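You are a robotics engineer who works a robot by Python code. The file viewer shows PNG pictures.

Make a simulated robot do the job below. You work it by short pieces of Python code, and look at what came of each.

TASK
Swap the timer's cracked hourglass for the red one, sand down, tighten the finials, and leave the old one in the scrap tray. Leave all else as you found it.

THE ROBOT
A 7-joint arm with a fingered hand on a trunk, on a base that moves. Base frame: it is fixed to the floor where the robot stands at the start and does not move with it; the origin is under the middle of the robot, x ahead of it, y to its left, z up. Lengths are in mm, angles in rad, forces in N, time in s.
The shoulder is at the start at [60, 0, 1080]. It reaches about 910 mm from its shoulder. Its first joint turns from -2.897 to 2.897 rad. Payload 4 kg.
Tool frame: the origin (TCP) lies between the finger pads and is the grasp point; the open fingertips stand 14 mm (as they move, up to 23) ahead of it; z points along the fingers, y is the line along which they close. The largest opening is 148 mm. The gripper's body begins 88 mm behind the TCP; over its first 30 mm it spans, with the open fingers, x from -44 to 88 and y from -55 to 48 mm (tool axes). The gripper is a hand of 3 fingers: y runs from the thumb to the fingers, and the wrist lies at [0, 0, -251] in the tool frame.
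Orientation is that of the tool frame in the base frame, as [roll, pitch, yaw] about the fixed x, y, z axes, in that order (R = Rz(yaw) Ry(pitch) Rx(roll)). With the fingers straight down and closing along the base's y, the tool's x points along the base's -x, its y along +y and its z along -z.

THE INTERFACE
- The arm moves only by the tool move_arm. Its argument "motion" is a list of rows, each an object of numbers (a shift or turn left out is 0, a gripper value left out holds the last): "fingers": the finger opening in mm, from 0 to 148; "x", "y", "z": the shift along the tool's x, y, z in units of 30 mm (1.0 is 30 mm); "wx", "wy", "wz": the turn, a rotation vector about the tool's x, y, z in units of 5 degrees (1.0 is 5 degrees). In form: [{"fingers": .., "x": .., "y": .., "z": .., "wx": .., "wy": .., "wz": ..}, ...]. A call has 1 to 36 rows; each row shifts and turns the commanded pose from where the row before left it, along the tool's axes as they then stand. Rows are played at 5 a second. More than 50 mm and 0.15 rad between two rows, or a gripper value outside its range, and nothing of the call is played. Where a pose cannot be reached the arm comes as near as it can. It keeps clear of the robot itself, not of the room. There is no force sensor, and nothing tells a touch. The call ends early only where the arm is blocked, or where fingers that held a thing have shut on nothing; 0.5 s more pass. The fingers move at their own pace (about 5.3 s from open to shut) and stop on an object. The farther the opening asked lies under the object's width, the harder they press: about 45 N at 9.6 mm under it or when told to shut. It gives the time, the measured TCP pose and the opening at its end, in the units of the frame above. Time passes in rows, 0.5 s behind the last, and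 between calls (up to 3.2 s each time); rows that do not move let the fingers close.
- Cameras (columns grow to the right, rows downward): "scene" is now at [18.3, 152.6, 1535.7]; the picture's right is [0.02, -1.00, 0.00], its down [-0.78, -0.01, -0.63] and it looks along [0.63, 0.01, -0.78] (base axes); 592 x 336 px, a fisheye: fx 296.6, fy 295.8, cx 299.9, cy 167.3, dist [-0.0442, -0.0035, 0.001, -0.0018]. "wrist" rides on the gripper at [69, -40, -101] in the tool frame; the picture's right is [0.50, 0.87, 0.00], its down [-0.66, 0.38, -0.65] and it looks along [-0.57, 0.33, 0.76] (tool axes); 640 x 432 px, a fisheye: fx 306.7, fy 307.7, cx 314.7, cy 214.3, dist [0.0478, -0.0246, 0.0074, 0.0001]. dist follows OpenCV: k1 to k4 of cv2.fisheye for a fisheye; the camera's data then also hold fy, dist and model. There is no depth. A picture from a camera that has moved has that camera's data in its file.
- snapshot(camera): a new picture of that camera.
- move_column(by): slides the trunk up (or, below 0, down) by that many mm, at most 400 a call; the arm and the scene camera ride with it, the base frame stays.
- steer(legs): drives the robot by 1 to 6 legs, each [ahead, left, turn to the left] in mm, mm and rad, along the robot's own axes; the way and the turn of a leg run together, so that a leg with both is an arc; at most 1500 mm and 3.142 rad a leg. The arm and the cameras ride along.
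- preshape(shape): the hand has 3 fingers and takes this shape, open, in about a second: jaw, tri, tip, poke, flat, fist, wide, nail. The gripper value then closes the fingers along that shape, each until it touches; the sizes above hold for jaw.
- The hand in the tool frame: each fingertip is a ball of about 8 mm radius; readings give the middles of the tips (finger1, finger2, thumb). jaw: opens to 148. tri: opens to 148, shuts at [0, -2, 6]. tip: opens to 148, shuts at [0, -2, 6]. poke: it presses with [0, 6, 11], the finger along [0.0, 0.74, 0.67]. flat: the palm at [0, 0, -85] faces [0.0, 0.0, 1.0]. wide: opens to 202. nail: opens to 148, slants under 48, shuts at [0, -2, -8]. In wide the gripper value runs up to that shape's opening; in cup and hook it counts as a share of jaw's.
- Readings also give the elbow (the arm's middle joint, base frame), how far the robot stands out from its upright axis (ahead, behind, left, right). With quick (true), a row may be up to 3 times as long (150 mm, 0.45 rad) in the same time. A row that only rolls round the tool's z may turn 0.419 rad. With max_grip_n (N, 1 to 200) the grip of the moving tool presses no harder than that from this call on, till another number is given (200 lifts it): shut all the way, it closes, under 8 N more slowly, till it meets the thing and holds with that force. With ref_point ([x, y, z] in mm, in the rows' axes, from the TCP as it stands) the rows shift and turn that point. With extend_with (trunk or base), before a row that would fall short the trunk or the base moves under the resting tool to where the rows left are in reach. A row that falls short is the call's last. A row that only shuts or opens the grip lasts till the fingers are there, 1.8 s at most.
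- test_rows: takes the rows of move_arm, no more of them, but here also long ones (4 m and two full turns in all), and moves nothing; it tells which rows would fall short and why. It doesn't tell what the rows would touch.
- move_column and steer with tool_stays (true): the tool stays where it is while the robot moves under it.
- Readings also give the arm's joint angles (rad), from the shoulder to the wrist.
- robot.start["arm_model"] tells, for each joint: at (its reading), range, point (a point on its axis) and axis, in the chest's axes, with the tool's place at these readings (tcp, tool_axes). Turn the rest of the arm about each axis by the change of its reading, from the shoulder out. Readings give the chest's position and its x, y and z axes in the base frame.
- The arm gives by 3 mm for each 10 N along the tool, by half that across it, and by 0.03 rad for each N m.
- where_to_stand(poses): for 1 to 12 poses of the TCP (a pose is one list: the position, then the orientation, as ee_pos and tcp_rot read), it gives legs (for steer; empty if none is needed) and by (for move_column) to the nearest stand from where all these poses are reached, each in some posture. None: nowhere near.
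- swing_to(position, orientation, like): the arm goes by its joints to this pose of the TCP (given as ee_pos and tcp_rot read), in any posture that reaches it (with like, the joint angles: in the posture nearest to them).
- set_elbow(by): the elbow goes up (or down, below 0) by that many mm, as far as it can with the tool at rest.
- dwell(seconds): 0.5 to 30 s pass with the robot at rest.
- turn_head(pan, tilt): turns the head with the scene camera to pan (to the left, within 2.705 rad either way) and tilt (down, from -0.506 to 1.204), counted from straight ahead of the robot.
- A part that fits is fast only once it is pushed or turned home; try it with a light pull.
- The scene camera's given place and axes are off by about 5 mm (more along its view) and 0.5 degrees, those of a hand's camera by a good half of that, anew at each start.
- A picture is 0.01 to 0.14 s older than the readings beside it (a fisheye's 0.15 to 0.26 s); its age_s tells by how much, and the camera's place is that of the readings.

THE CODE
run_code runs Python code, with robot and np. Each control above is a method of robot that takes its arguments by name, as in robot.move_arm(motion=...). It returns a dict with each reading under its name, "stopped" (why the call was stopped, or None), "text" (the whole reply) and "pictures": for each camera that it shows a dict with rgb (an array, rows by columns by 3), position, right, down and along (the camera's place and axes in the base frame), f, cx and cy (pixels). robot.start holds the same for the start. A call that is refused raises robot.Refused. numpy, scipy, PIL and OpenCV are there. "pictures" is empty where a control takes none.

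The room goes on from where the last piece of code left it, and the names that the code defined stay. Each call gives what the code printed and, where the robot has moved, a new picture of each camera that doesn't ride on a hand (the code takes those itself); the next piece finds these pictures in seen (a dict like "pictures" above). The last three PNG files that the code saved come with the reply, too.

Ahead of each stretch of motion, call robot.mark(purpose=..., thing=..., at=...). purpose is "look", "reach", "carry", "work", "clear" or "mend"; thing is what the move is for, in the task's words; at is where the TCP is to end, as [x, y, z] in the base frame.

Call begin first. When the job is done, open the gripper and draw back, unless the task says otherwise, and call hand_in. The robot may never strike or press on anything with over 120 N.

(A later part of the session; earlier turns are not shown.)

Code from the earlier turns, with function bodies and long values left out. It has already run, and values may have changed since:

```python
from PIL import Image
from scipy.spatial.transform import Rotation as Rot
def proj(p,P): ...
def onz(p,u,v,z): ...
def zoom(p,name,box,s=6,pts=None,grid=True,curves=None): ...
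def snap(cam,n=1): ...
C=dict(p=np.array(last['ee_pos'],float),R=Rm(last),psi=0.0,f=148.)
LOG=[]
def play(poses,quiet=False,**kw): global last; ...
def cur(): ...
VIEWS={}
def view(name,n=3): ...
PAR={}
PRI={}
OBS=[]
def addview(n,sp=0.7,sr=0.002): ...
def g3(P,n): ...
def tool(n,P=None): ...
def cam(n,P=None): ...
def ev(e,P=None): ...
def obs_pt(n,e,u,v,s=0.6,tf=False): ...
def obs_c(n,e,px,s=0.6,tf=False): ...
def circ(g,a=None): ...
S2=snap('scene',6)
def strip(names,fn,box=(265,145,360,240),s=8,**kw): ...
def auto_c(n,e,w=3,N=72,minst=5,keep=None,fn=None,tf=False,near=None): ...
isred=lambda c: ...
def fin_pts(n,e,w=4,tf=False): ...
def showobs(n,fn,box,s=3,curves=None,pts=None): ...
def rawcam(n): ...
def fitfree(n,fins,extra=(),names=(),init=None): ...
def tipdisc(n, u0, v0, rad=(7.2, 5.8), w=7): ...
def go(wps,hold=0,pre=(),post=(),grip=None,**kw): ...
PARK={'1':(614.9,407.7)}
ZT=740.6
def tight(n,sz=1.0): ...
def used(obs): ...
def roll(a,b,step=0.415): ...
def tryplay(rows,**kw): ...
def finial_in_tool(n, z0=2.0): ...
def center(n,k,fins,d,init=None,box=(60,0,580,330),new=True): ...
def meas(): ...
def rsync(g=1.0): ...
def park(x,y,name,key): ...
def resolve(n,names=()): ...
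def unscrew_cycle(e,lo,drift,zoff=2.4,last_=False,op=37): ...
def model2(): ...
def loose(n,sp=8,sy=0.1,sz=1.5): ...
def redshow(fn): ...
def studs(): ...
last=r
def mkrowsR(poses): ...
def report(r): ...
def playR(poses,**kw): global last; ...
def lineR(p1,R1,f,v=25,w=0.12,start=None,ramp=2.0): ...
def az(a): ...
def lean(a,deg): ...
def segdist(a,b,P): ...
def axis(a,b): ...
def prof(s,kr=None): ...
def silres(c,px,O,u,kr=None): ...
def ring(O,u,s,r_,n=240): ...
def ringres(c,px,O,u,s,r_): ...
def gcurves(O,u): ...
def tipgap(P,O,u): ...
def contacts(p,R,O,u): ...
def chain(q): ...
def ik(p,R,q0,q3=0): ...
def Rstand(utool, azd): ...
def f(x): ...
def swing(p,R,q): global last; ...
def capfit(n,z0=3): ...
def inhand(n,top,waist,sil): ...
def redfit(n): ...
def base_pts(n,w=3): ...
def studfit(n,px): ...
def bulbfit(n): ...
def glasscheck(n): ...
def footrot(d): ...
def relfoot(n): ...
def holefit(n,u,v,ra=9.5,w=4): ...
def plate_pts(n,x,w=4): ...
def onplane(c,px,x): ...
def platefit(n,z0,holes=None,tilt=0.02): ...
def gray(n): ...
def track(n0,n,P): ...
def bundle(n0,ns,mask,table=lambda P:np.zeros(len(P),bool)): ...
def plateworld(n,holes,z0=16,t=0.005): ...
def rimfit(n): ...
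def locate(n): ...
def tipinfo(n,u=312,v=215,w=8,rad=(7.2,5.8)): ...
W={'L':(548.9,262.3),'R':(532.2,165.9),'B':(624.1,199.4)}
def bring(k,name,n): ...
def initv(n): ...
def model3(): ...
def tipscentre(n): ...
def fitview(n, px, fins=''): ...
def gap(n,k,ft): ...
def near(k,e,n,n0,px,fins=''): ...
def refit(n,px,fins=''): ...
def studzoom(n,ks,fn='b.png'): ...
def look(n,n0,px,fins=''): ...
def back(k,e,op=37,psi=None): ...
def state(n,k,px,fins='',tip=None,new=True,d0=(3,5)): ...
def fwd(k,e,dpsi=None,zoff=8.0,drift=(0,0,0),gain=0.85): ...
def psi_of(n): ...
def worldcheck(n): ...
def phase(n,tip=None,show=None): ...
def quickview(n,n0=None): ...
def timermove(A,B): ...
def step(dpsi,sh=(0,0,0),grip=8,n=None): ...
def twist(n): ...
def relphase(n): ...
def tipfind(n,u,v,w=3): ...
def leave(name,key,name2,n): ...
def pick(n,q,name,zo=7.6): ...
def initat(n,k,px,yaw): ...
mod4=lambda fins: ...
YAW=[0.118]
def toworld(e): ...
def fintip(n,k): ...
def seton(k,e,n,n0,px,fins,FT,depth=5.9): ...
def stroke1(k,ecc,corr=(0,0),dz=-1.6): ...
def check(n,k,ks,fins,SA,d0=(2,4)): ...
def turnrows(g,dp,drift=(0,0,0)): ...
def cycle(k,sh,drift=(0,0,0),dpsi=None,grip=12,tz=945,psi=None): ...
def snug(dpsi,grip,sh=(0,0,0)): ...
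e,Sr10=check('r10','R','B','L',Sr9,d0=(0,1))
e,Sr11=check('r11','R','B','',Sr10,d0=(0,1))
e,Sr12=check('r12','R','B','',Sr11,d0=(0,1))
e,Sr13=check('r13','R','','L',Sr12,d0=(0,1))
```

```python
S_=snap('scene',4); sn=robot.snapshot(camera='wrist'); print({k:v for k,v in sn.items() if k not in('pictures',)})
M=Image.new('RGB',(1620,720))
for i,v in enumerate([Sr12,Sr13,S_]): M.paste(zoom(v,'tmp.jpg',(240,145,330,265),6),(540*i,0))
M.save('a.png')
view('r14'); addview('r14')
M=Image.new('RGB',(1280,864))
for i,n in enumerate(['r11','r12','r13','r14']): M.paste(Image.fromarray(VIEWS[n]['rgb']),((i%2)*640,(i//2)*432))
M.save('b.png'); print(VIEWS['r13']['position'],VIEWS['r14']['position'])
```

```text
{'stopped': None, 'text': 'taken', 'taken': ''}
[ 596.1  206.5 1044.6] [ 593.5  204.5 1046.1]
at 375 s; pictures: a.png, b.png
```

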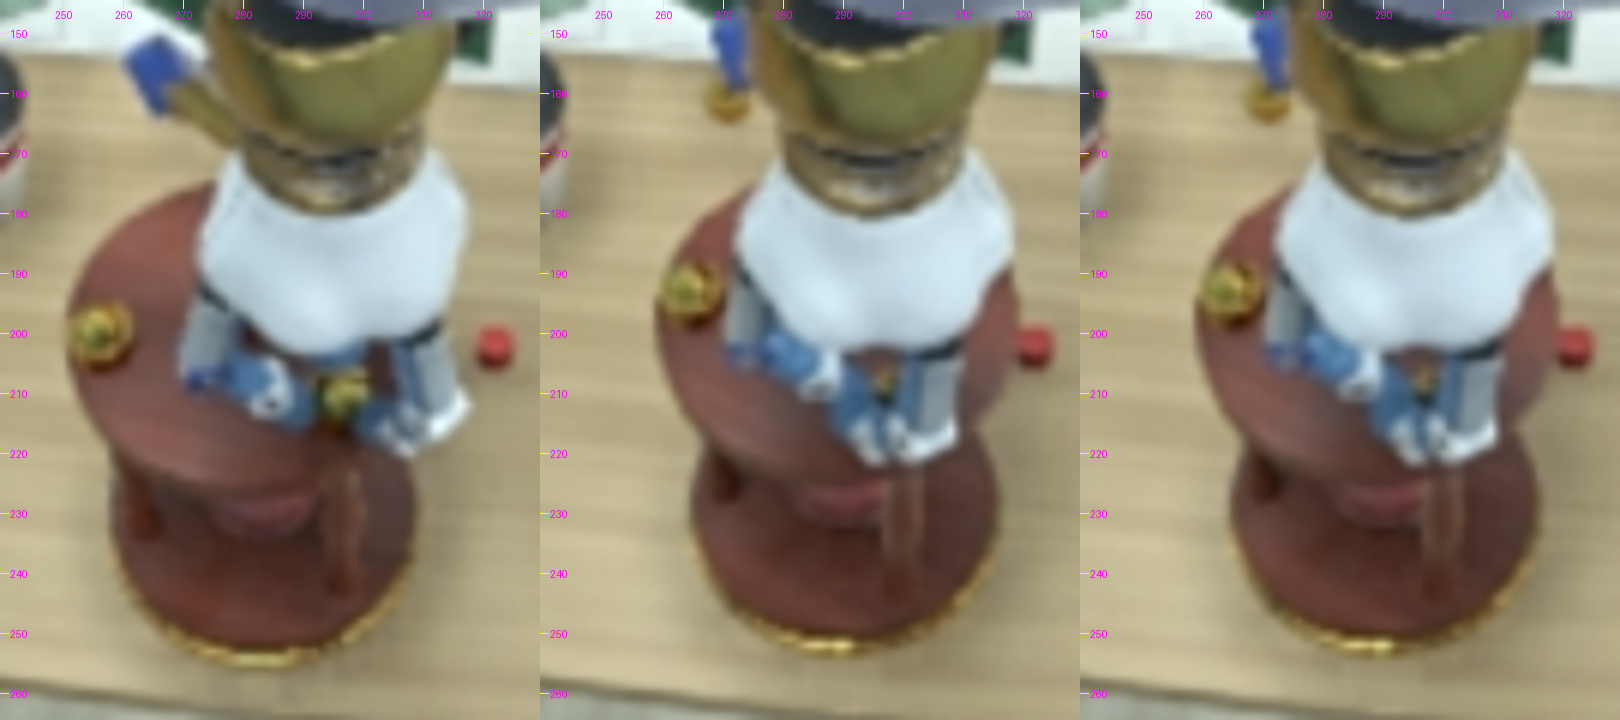

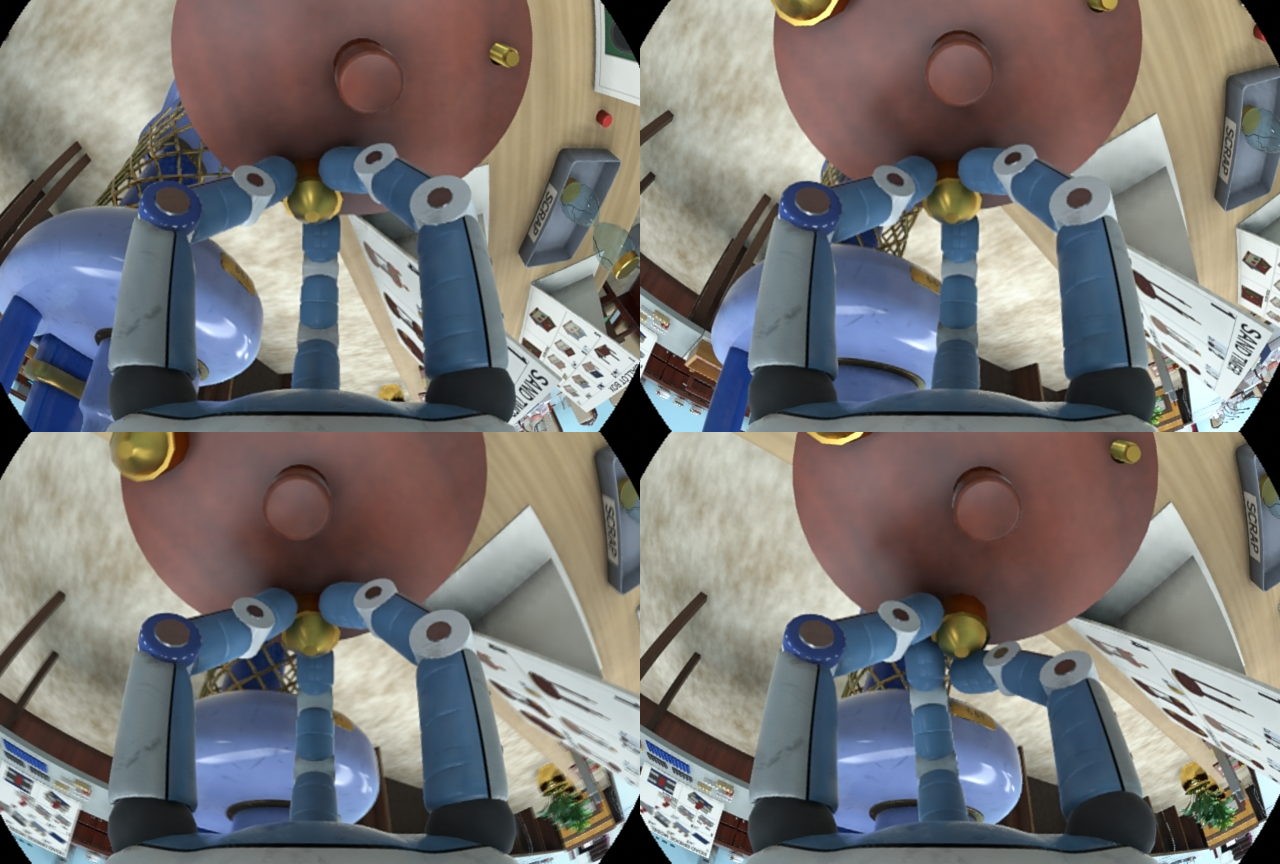

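```python
a=cur(); robot.mark(purpose='clear',thing='second finial',at=[a[0],a[1],990]); play([np.r_[a[:4],46]])
view('r15');addview('r15'); S_=snap('scene',4)
M=Image.new('RGB',(1500,648)); M.paste(Image.fromarray(VIEWS['r15']['rgb']).resize((960,648)),(0,0)); M.paste(zoom(S_,'tmp.jpg',(240,155,330,263),6),(960,0)); M.save('b.png')
```

```text
t 376.4 cmd [528.013 159.421 946.611] psi 3.08 err [-7.513  0.779 10.189] rot [-0.009 -0.011 -0.009] w 45.5 q7 2.082 stop None
at 376 s; pictures: scene, b.png
```

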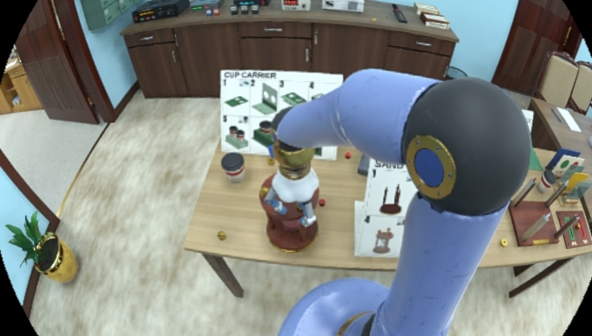

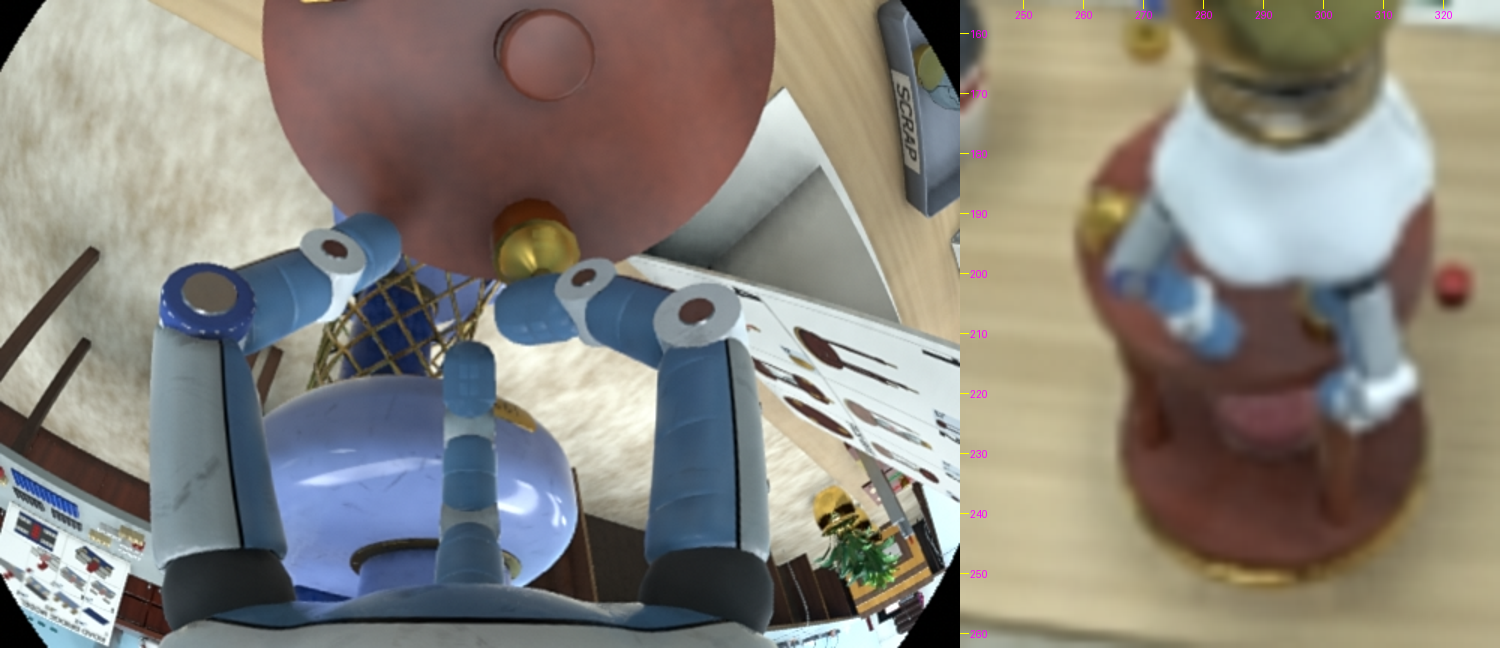

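```python
print(last['text']); print(LOG[-2][1]['text'])
view('r16');addview('r16'); S2_=snap('scene',4); print(VIEWS['r15']['position'],VIEWS['r16']['position'],VIEWS['r15'].get('age_s'))
M=Image.new('RGB',(1500,648)); M.paste(Image.fromarray(VIEWS['r16']['rgb']).resize((960,648)),(0,0)); M.paste(zoom(S2_,'tmp.jpg',(240,155,330,263),6),(960,0)); M.save('b.png')
zoom(VIEWS['r16'],'a.png',(290,110,440,250),7)
```

```text
clock: 376.4
ee_pos: [520.5, 160.2, 956.8]
tcp_rot: [3.132, -0.011, 0.048]
width: 45.5
shape: jaw
fingertips: [[8.0, 12.7, -4.5], [-27.0, 15.1, 6.8], [-0.8, -31.0, 6.3]]
joint angles: [-0.241, 0.18, 0.26, 2.169, -0.082, 0.799, 2.082]
elbow: [299.1, 32.1, 1402.3]
joints allow a turn about the tool's z of: [1.047, -5.934]
trunk travel left (down, up): [-515.0, 75.0]
robot x, y, heading: [154.1, 2.2, 0.001]
stands out: [461.0, 289.0, 329.0, 262.0]
chest position: [148.1, -0.7, 1080.4]
chest axes: [[1.0, 0.0031, 0.0039], [-0.0031, 1.0, 0.0007], [-0.0038, -0.0008, 1.0]]
head pan, tilt: [0.019, 0.888]
clock: 373.7
ee_pos: [528.5, 161.6, 943.9]
tcp_rot: [-3.138, 0.001, 0.07]
width: 19.6
shape: jaw
fingertips: [[13.8, 5.9, 4.7], [-15.9, 10.3, 6.1], [-0.4, -16.5, 4.4]]
joint angles: [-0.23, 0.216, 0.26, 2.164, -0.077, 0.77, 2.046]
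elbow: [314.3, 33.0, 1402.0]
joints allow a turn about the tool's z of: [1.047, -5.934]
trunk travel left (down, up): [-515.0, 75.0]
robot x, y, heading: [154.2, 2.3, 0.001]
stands out: [470.0, 289.0, 331.0, 262.0]
chest position: [152.4, 1.2, 1080.0]
chest axes: [[1.0, 0.0032, -0.0003], [-0.0032, 1.0, -0.0004], [0.0003, 0.0004, 1.0]]
head pan, tilt: [0.019, 0.888]
[ 586.1  202.3 1058.4] [ 586.1  202.3 1058.4] 0.219
at 376 s; pictures: b.png, a.png
```

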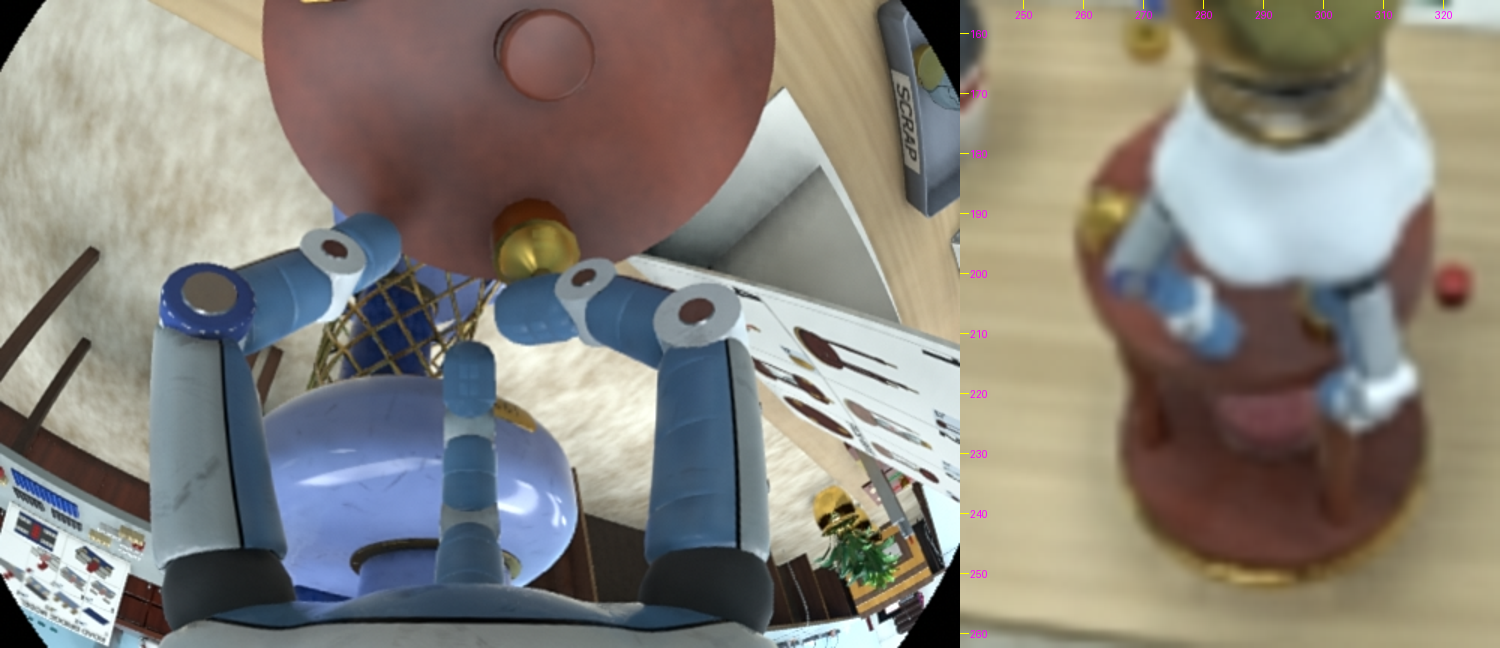

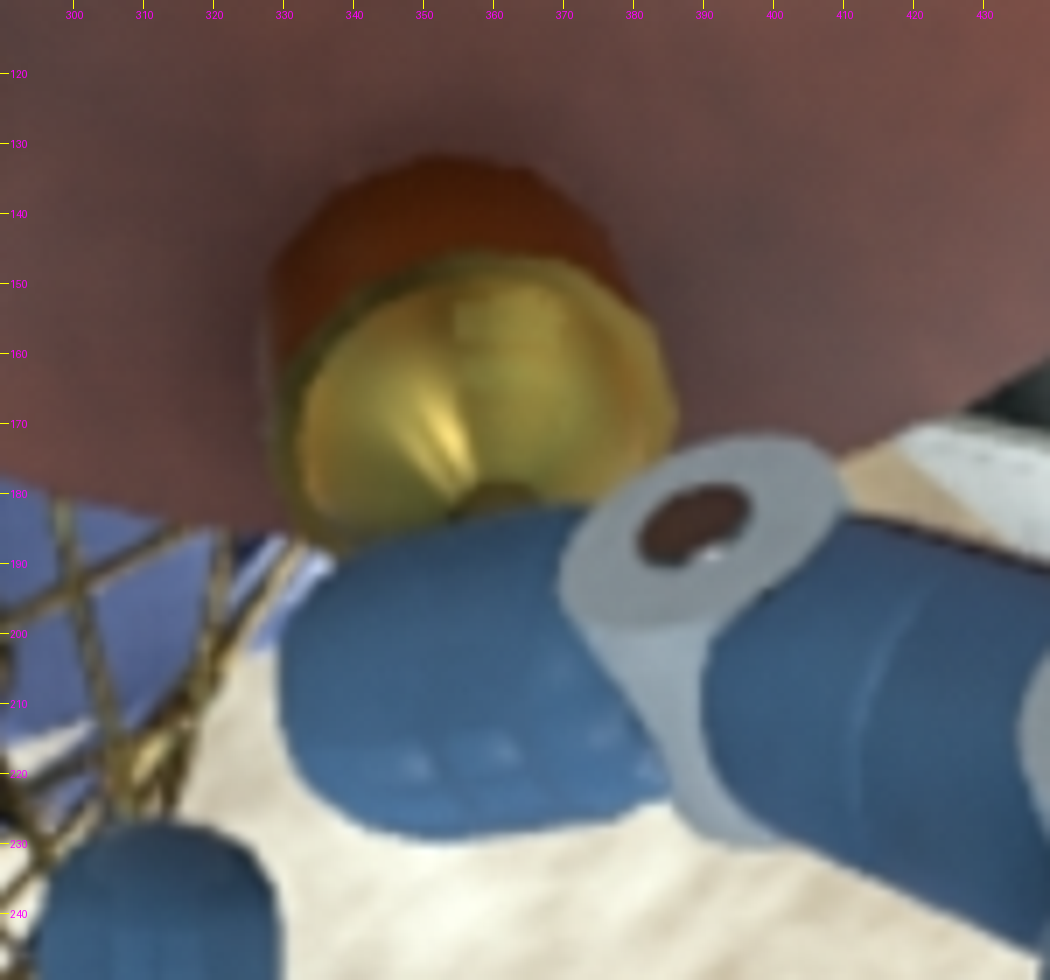

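```python
robot.mark(purpose='mend',thing='finger caught on the second finial',at=[502,166,992]); a=cur()
play([[515,160.5,958,a[3],46],[501,162,972,a[3],46],[502,166,992,a[3]-0.1,46]])
print(last['fingertips'])
view('r17');addview('r17'); S_=snap('scene',4)
M=Image.new('RGB',(1500,648)); M.paste(Image.fromarray(VIEWS['r17']['rgb']).resize((960,648)),(0,0)); M.paste(zoom(S_,'tmp.jpg',(240,155,330,263),6),(960,0)); M.save('b.png')
```

```text
t 377.5 cmd [502. 166. 992.] psi 2.98 err [ 0.5 -1.9 -2.8] rot [ 0.    -0.004 -0.005] w 50.1 q7 1.96 stop None
[[37.7, 16.5, 6.6], [-27.0, 15.1, 6.8], [-0.8, -31.0, 6.3]]
at 378 s; pictures: scene, b.png
```

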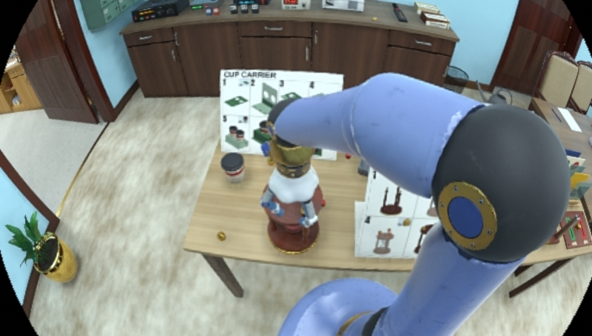

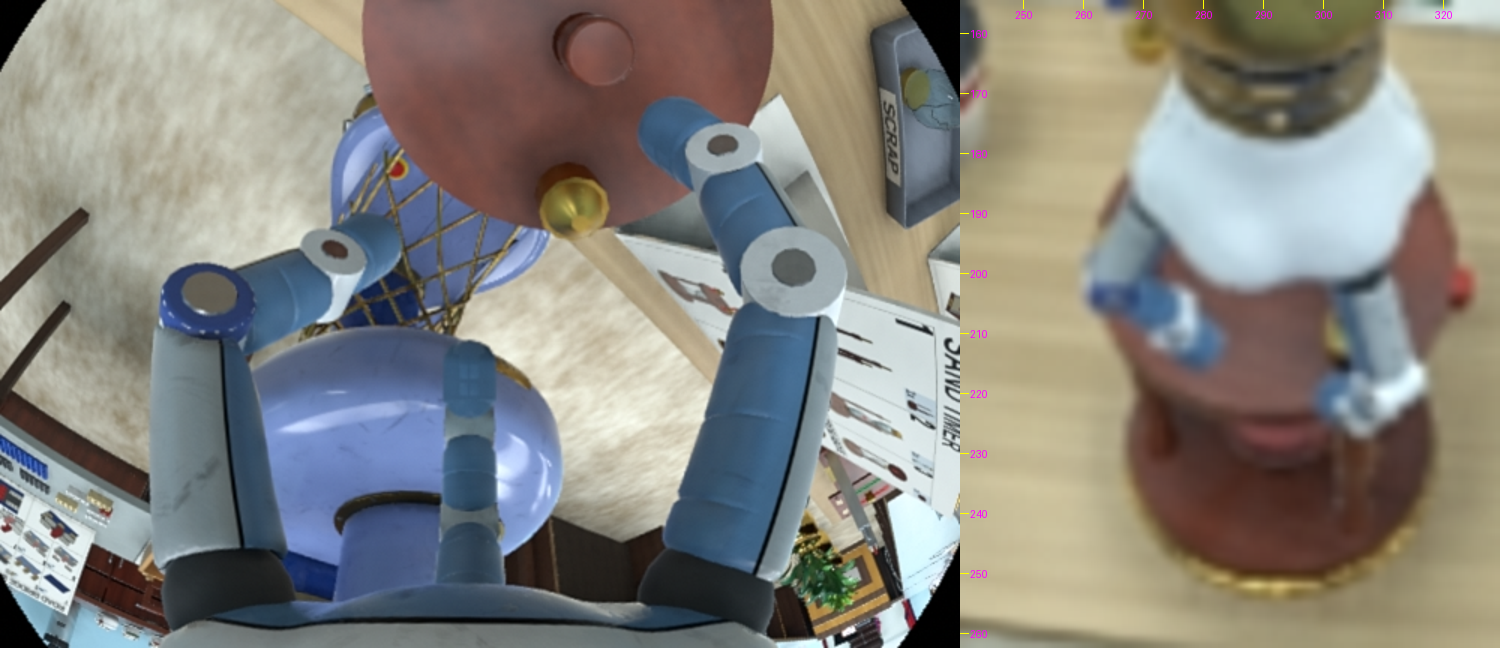

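```python
view('r18');addview('r18'); c=rawcam('r18')
K=onz(c,600/1.5,51/1.5,PAR['zk']); Rr=onz(c,574/1.5,208/1.5,PAR['zs']); print(K,Rr,np.linalg.norm((K-Rr)[:2]))
ang=lambda d:np.arctan2(d[1],d[0]); yaw=ang(ev('Px-Rx,Py-Ry'))-ang(K-Rr); print('yaw',yaw)
def setpose(n,Kw,yaw):
    v=VIEWS[n]; m=Rot.from_rotvec([0,0,yaw]).apply(np.r_[v['tp'][:2]-Kw[:2],0])[:2]+ev('Px,Py'); PAR[n+'.p0'],PAR[n+'.p1']=m-v['tp'][:2]; PAR[n+'.r2']=yaw
def timerpose(n):
    v=VIEWS[n]; y=PAR[n+'.r2']; f=lambda k:(Rot.from_rotvec([0,0,-y]).apply(ev('%sx,%sy,0'%(k,k))-tool(n)[0])+v['tp'])[:2]; return {k:f(k).round(1) for k in 'PLRB'},y
setpose('r18',K,yaw); 
fitfree('r18','R'); PRI['r18.p0']=(PAR['r18.p0'],10);PRI['r18.p1']=(PAR['r18.p1'],10);PRI['r18.r2']=(yaw,.2); tight('r18',2); resolve('r18')
print(timerpose('r18')); showobs('r18','a.png',(200,0,560,250),3.2,mod4('R'))
```

```text
[576.198 173.17  949.851] [531.188 138.239 942.389] 56.97465057433262
yaw 0.252682610192153
r18 tool [503.228 177.252 986.378] vs reading [ 0.346 12.737 -3.605] [ 0.012 -0.008  0.25 ] {}
({'P': array([575.8, 173.9]), 'L': array([567.8, 230. ]), 'R': array([531.3, 139.2]), 'B': array([628.1, 152.7])}, np.float64(0.24990624011760912))
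at 378 s; pictures: a.png
```

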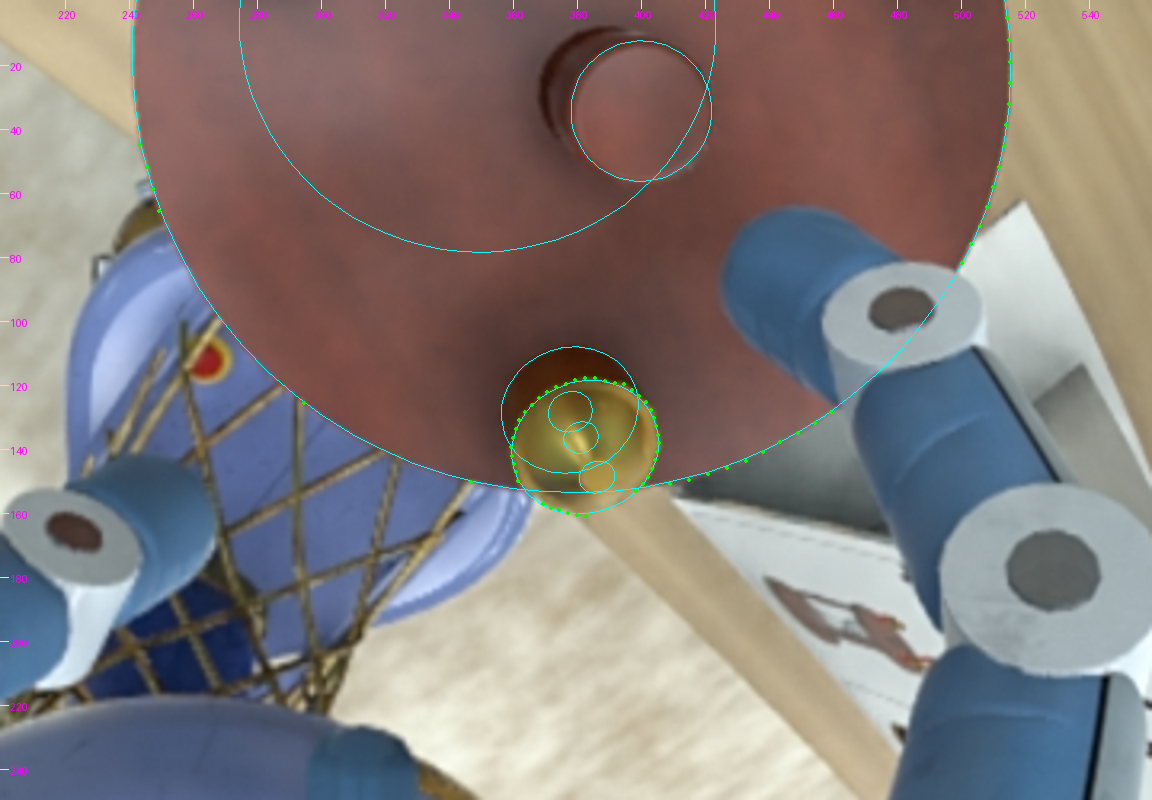

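```python
Sfree=snap('scene',6)
x,y=PARK['3']; robot.mark(purpose='reach',thing='third finial',at=[x,y,756.5]); n='s0'
r=go([[x,y-5,992,0.7,40],[x,y,860,0.7,40],[x,y,775,0.7,40]],hold=1)
print(last['fingertips'])
view(n);addview(n); m=proj(cam(n),[x,y,ZT+24.5])[0]; q=tipdisc(n,*m,(6.3,5.3),7); F=onz(cam(n),*q,ZT+24.5); print(q,F,F-tool(n)[0])
zoom(cam(n),'a.png',(250,120,380,240),5,pts=[F],curves=[circ([F[0],F[1],ZT+14.9,12.5])])
zoom(Sfree,'b.png',(240,155,335,263),7,curves=[circ([575.8,177,927.5,73]),circ([575.8,177,748,77]),circ([572,205.4,748,77])])
zoom(S2,'c.png',(240,155,335,263),7,curves=[circ([572,205.4,927.5,73]),circ([572,205.4,748,77])])
```

```text
t 381.3 cmd [545.139 388.733 775.   ] psi 0.70 err [ 4.561  1.967 -3.1  ] rot [ 0.001  0.002 -0.004] w 39.3 q7 0.431 stop None
[[25.2, 14.2, 5.7], [-24.4, 14.3, 5.7], [0.5, -27.3, 5.5]]
[307.989 179.112] [543.253 389.871 765.1  ] [-6.791 -0.373 -6.926]
at 381 s; pictures: scene, a.png, b.png, c.png
```

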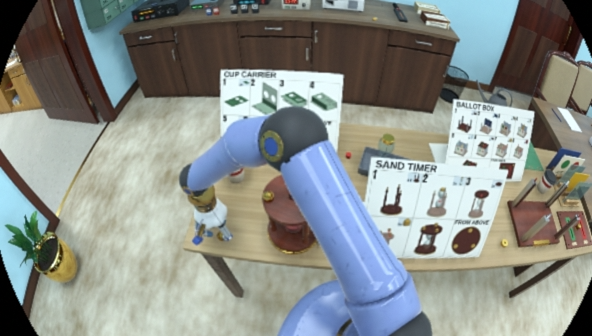

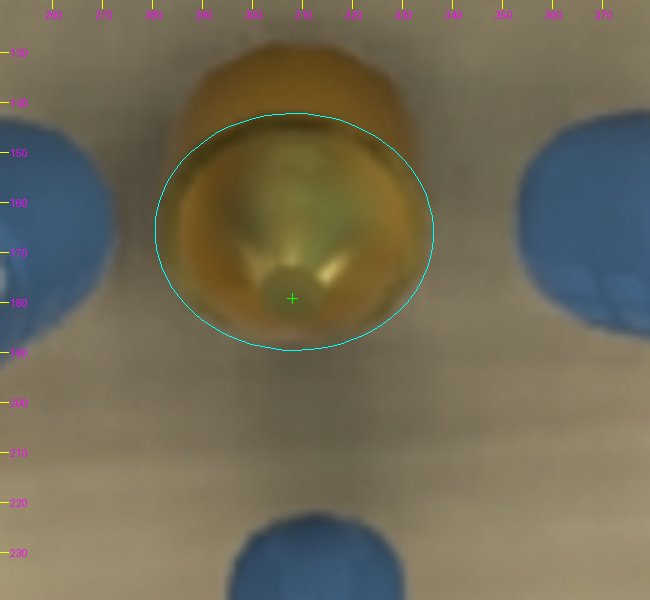

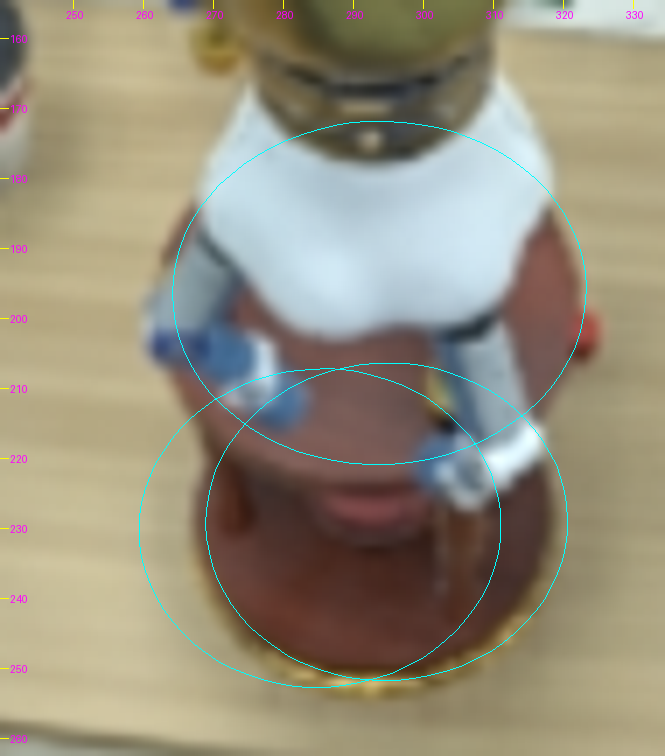

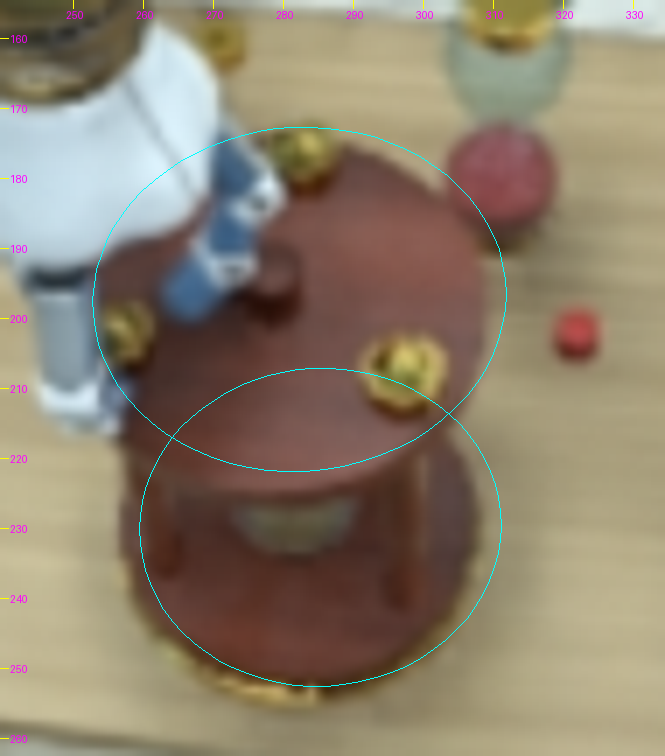

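```python
C['p']=tool('s0')[0].copy(); q=np.array([308,178.2])
q,t=pick('s0',q,'third finial'); print(tipscentre('s0g'))
if 18<last['width']<24 and abs(t[2]+8)<3.5:
    W['B']=(627.5,153.0); bring('B','third finial','s1'); setpose('s1',np.array([575.5,175]),0.27); showobs('s1','a.png',(60,0,580,330),2.6,mod4('LR')); strip(['s0g','s1'],'b.png',box=(265,130,360,240),s=6); print(tipscentre('s1'))
else: strip(['s0g'],'b.png',s=5)
```

```text
t 383.8 cmd [542.137 390.113 758.5  ] psi 0.70 err [-1.437  1.387  0.7  ] rot [ 0.003  0.    -0.004] w 17.9 q7 0.473 stop None
s0g tip px [311. 220.] nearest to axis [ -0.108  -0.196 -11.518]
(array([-3.25,  1.51, 16.94]), array([4.8, 5.5, 6.7]))
at 384 s; pictures: scene, b.png
```

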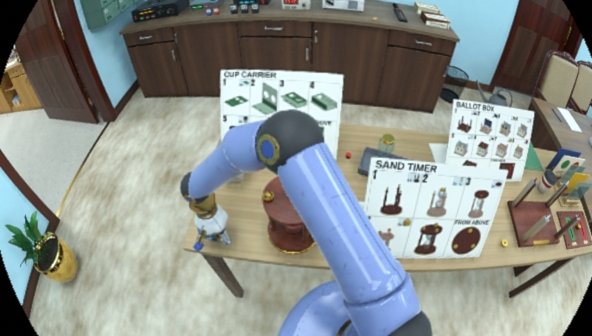

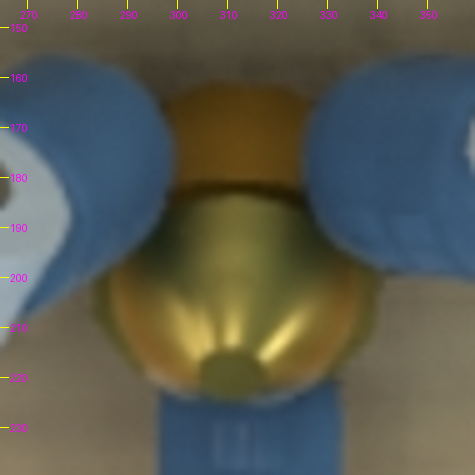

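```python
W['B']=(626.0,152.0); bring('B','third finial','s1'); setpose('s1',np.array([575.5,175]),0.27); showobs('s1','a.png',(60,0,580,330),2.6,mod4('LR')); strip(['s0g','s1'],'b.png',box=(265,130,360,240),s=6); print(tipscentre('s1'))
```

```text
t 388.1 cmd [626. 152. 976.] psi -2.27 err [-4.5  1.6 -0.1] rot [ 0.     0.001 -0.006] w 17.4 q7 -2.716 stop None
s1 tip px [309.5  210.25] nearest to axis [-0.418 -0.772 -5.658]
(array([-3.42,  1.61, 17.06]), array([4.8, 6.7, 6.7]))
at 388 s; pictures: scene, a.png, b.png
```

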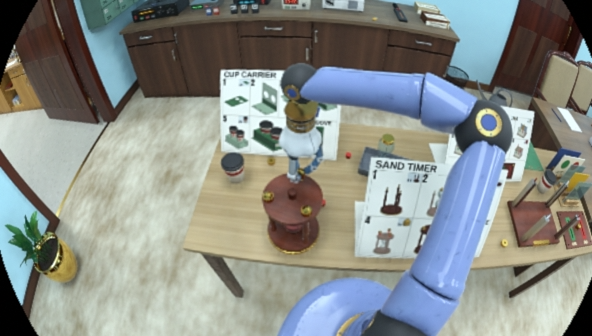

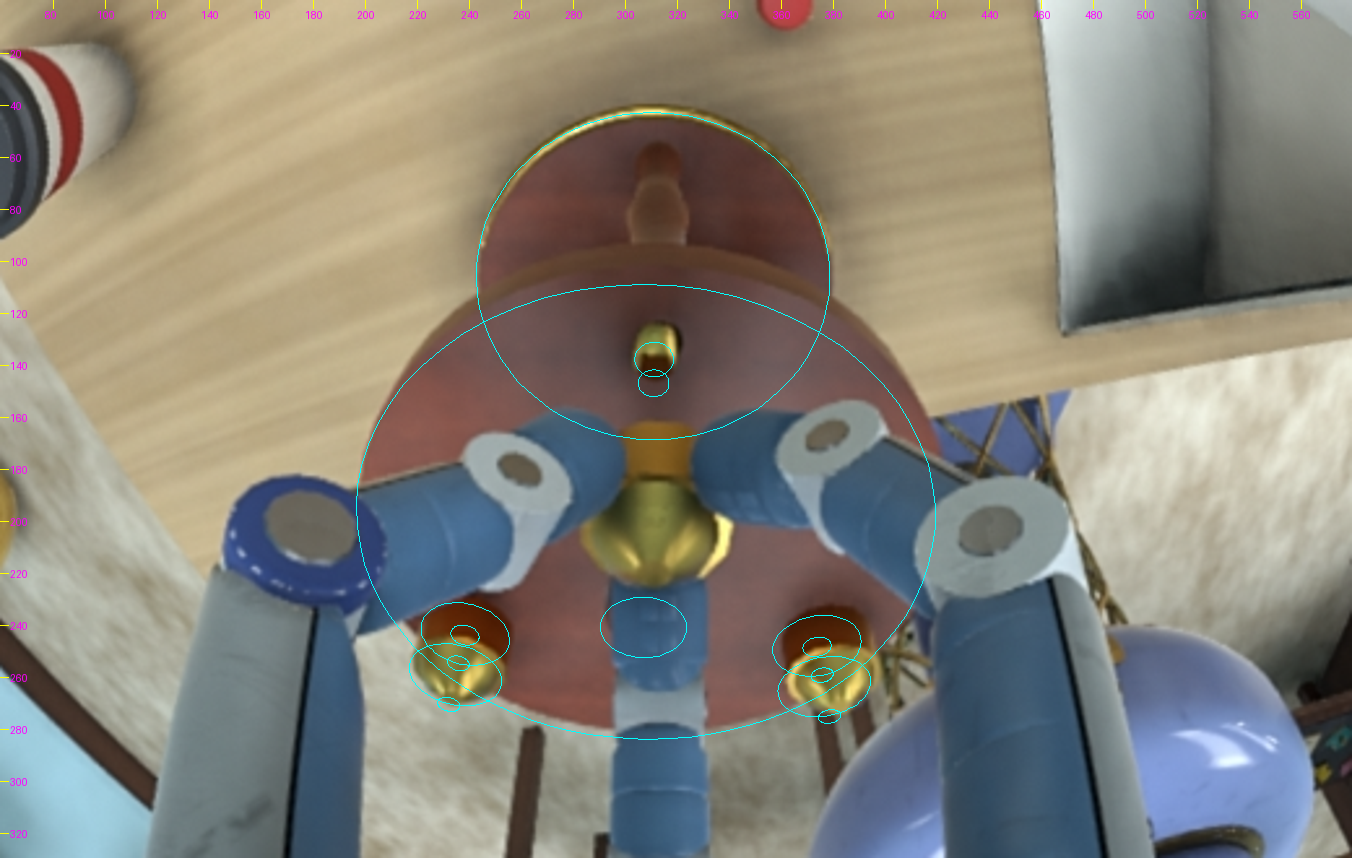

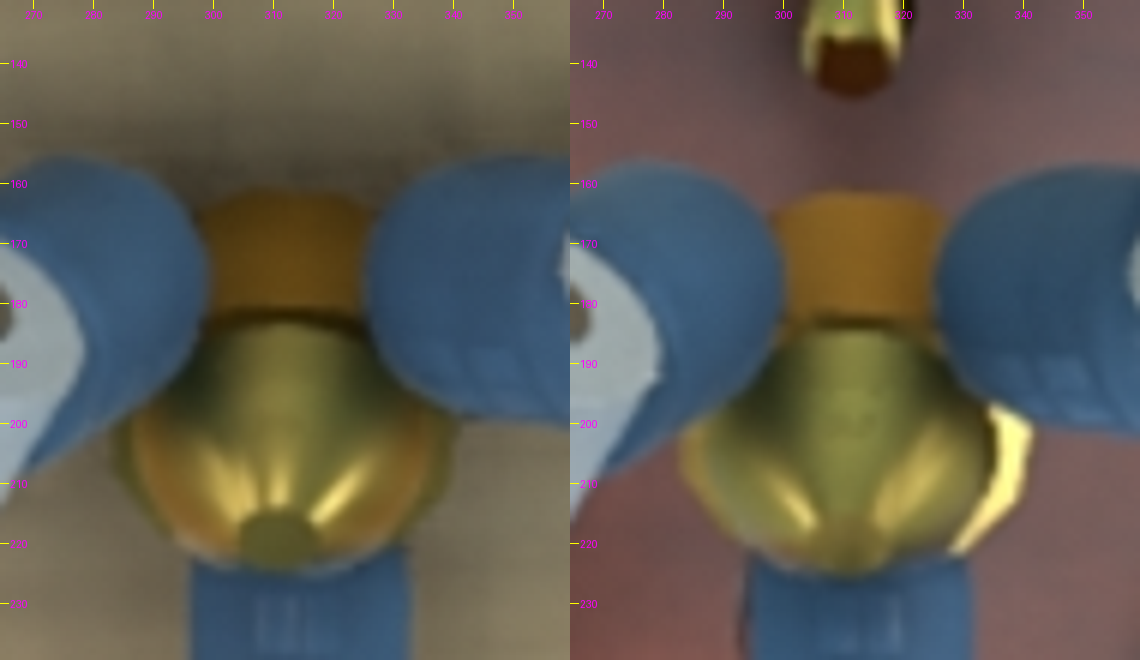

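```python
def fitB(n,pts=(),names=()):
    for i in range(2): PRI[n+'.p%d'%i]=(PAR[n+'.p%d'%i],10)
    PRI[n+'.r2']=(PAR[n+'.r2'],0.1); PRI[n+'.p2']=(0,2); PRI[n+'.r0']=PRI[n+'.r1']=(0,0.003)
    for w in (6,4,2.5,2):
        OBS[:]=[o for o in OBS if o['n']!=n]; E='Px+pdx,Py+pdy,zt,rp'
        obs_c(n,E,auto_c(n,E,w,160,6,lambda i,o:isred(i)&~isred(o)&(o[:,2]<1.15*o[:,0]),near=(62,180)),1.0)
        E='Px+pdx,Py+pdy,zb,rp'; q=auto_c(n,E,w,160,6,lambda i,o:(o[:,0]>i[:,0]+20)&~isred(o)&(o[:,2]<o[:,0]),near=(0,42))
        if len(q)>3: obs_c(n,E,q,1.0)
        for k in 'LR':
            q=fin_pts(n,'%sx,%sy,zs,rf'%(k,k),w)
            if len(q)>8: obs_c(n,'%sx,%sy,zs,rf'%(k,k),q,1.5)
        for x in pts: obs_pt(n,*x,0.3)
        sd=resolve(n,names)
    print(n,tool(n)[0],g3(PAR,n+'.p'),g3(PAR,n+'.r'),'sd',np.round([sd[n+'.p%d'%i] for i in range(3)],2),{k:round(PAR[k],2) for k in names}); showobs(n,'a.png',(170,30,450,300),3.6,mod4('LR'))
initat('s1','B',(311.5,140.6),0.28); fitB('s1',[('Bx,By,zu',311.5,140.6)]); YAW[0]=PAR['s1.r2']
FT=[-3.0,1.55,16.4]; e=gap('s1','B',FT); print(timerpose('s1'))
```

```text
s1 [619.    198.379 975.889] [-3.554 44.556 -0.42 ] [0.001 0.    0.253] sd [0.21 0.18 0.33] {}
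stud tip - finial bottom [ 12.281  -1.104 -21.581]
({'P': array([578.8, 172.4]), 'L': array([570.9, 228.5]), 'R': array([534.2, 137.8]), 'B': array([631. , 151.1])}, np.float64(0.25260256410286386))
at 388 s; pictures: a.png
```

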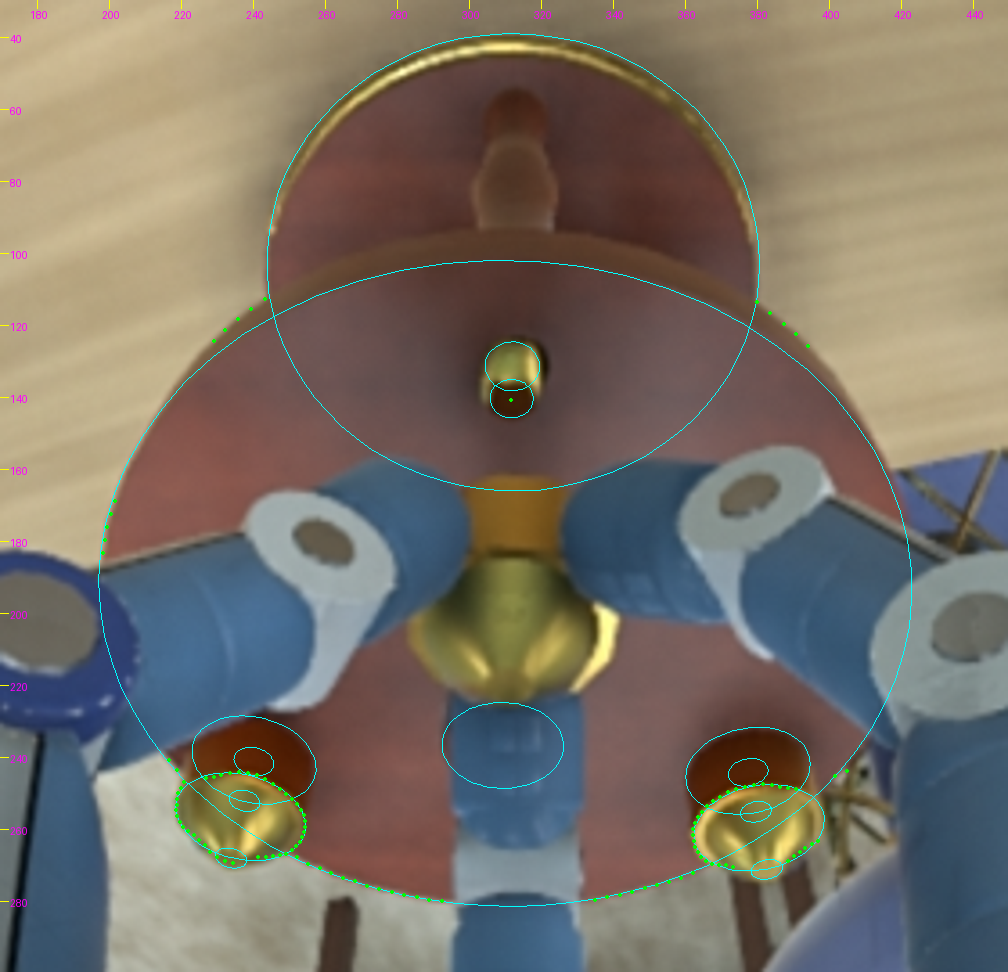

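```python
w=toworld(e); a=cur(); d=np.r_[w[0],w[1],w[2]+2.5,0,0]
play([a+d*[.6,.6,.3,0,0],a+d*[1,1,.75,0,0],a+d,a+d])
view('s2');addview('s2'); setpose('s2',np.array([578.8,172.4]),YAW[0]); fitB('s2'); e=gap('s2','B',FT); print(tipscentre('s2'))
strip(['s1','s2'],'b.png',s=5)
```

```text
t 389.4 cmd [637.615 147.861 956.919] psi -2.27 err [-3.215 -0.661 -0.319] rot [ 0.     0.001 -0.006] w 17.3 q7 -2.731 stop None
s2 [630.824 196.86  956.153] [-3.297 49.266 -0.451] [-0.001 -0.001  0.263] sd [0.25 0.54 0.33] {}
stud tip - finial bottom [ 0.444  0.482 -1.839]
(array([-3.42,  1.61, 17.06]), array([4.8, 6.7, 6.7]))
at 389 s; pictures: scene, a.png, b.png
```

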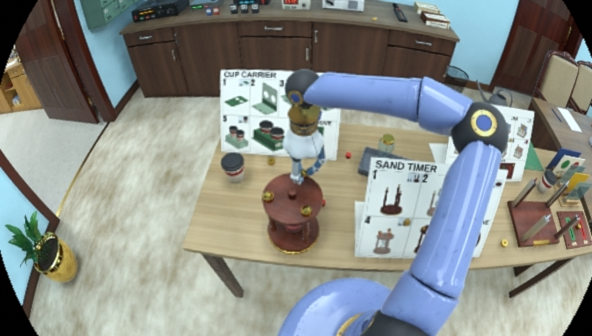

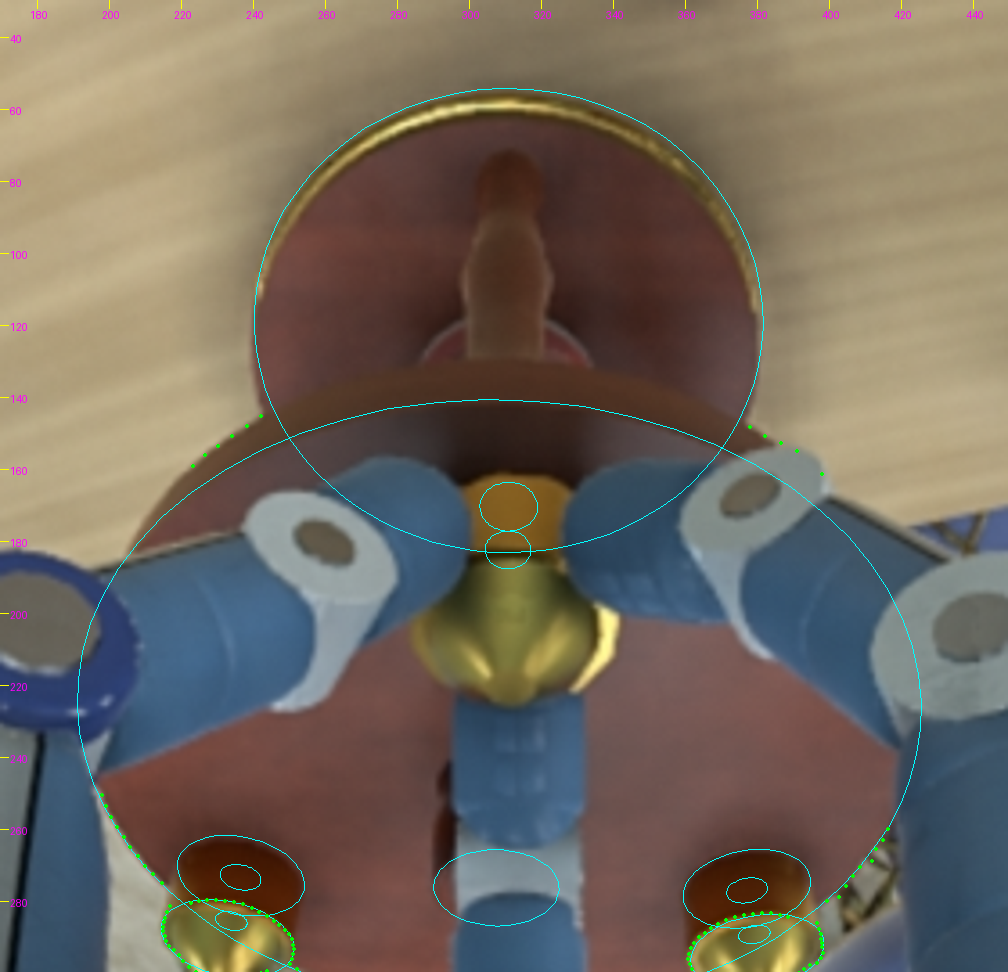

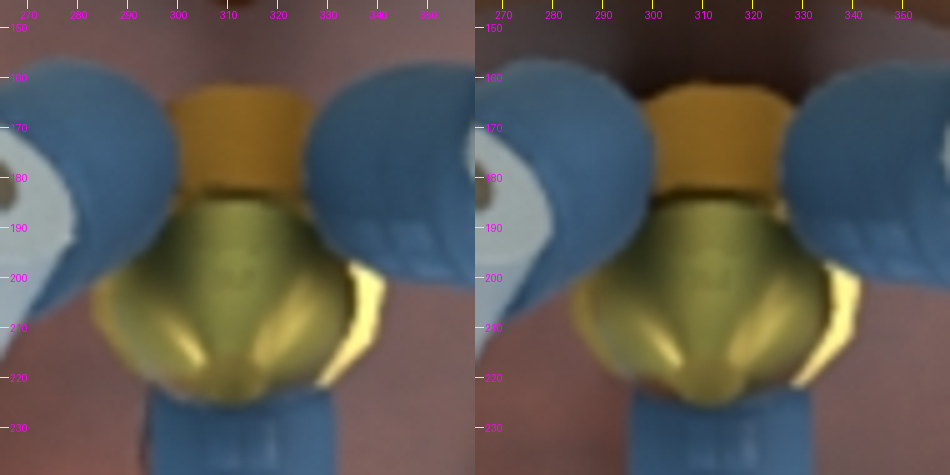

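```python
w=toworld([0.45,0.65,-1.85]); a=cur(); d=np.r_[w[0],w[1],0,0,0]; z=np.array([0,0,1.,0,0])
play([a+d+z*w[2]*.5,a+d+z*(w[2]-1),a+d+z*(w[2]-3.7),a+d+z*(w[2]-6.2)])
view('s3');addview('s3'); setpose('s3',np.array([578.8,172.4]),YAW[0]); fitB('s3'); e=gap('s3','B',FT); print(tipscentre('s3'))
showobs('s3','a.png',(170,30,450,330),2.2,mod4('LR')); strip(['s2','s3'],'b.png',s=5)
```

```text
t 390.7 cmd [638.214 148.378 948.869] psi -2.27 err [-4.014  0.022  4.431] rot [ 0.002 -0.001 -0.008] w 18.0 q7 -2.728 stop None
s3 [631.054 197.472 953.664] [-3.509 48.571  0.329] [-0.    -0.001  0.263] sd [0.25 0.54 0.33] {}
stud tip - finial bottom [ 0.218 -0.187  0.646]
(array([-2.98,  2.35, 16.41]), array([4.8, 5.2, 5.6]))
at 391 s; pictures: scene, a.png, b.png
```

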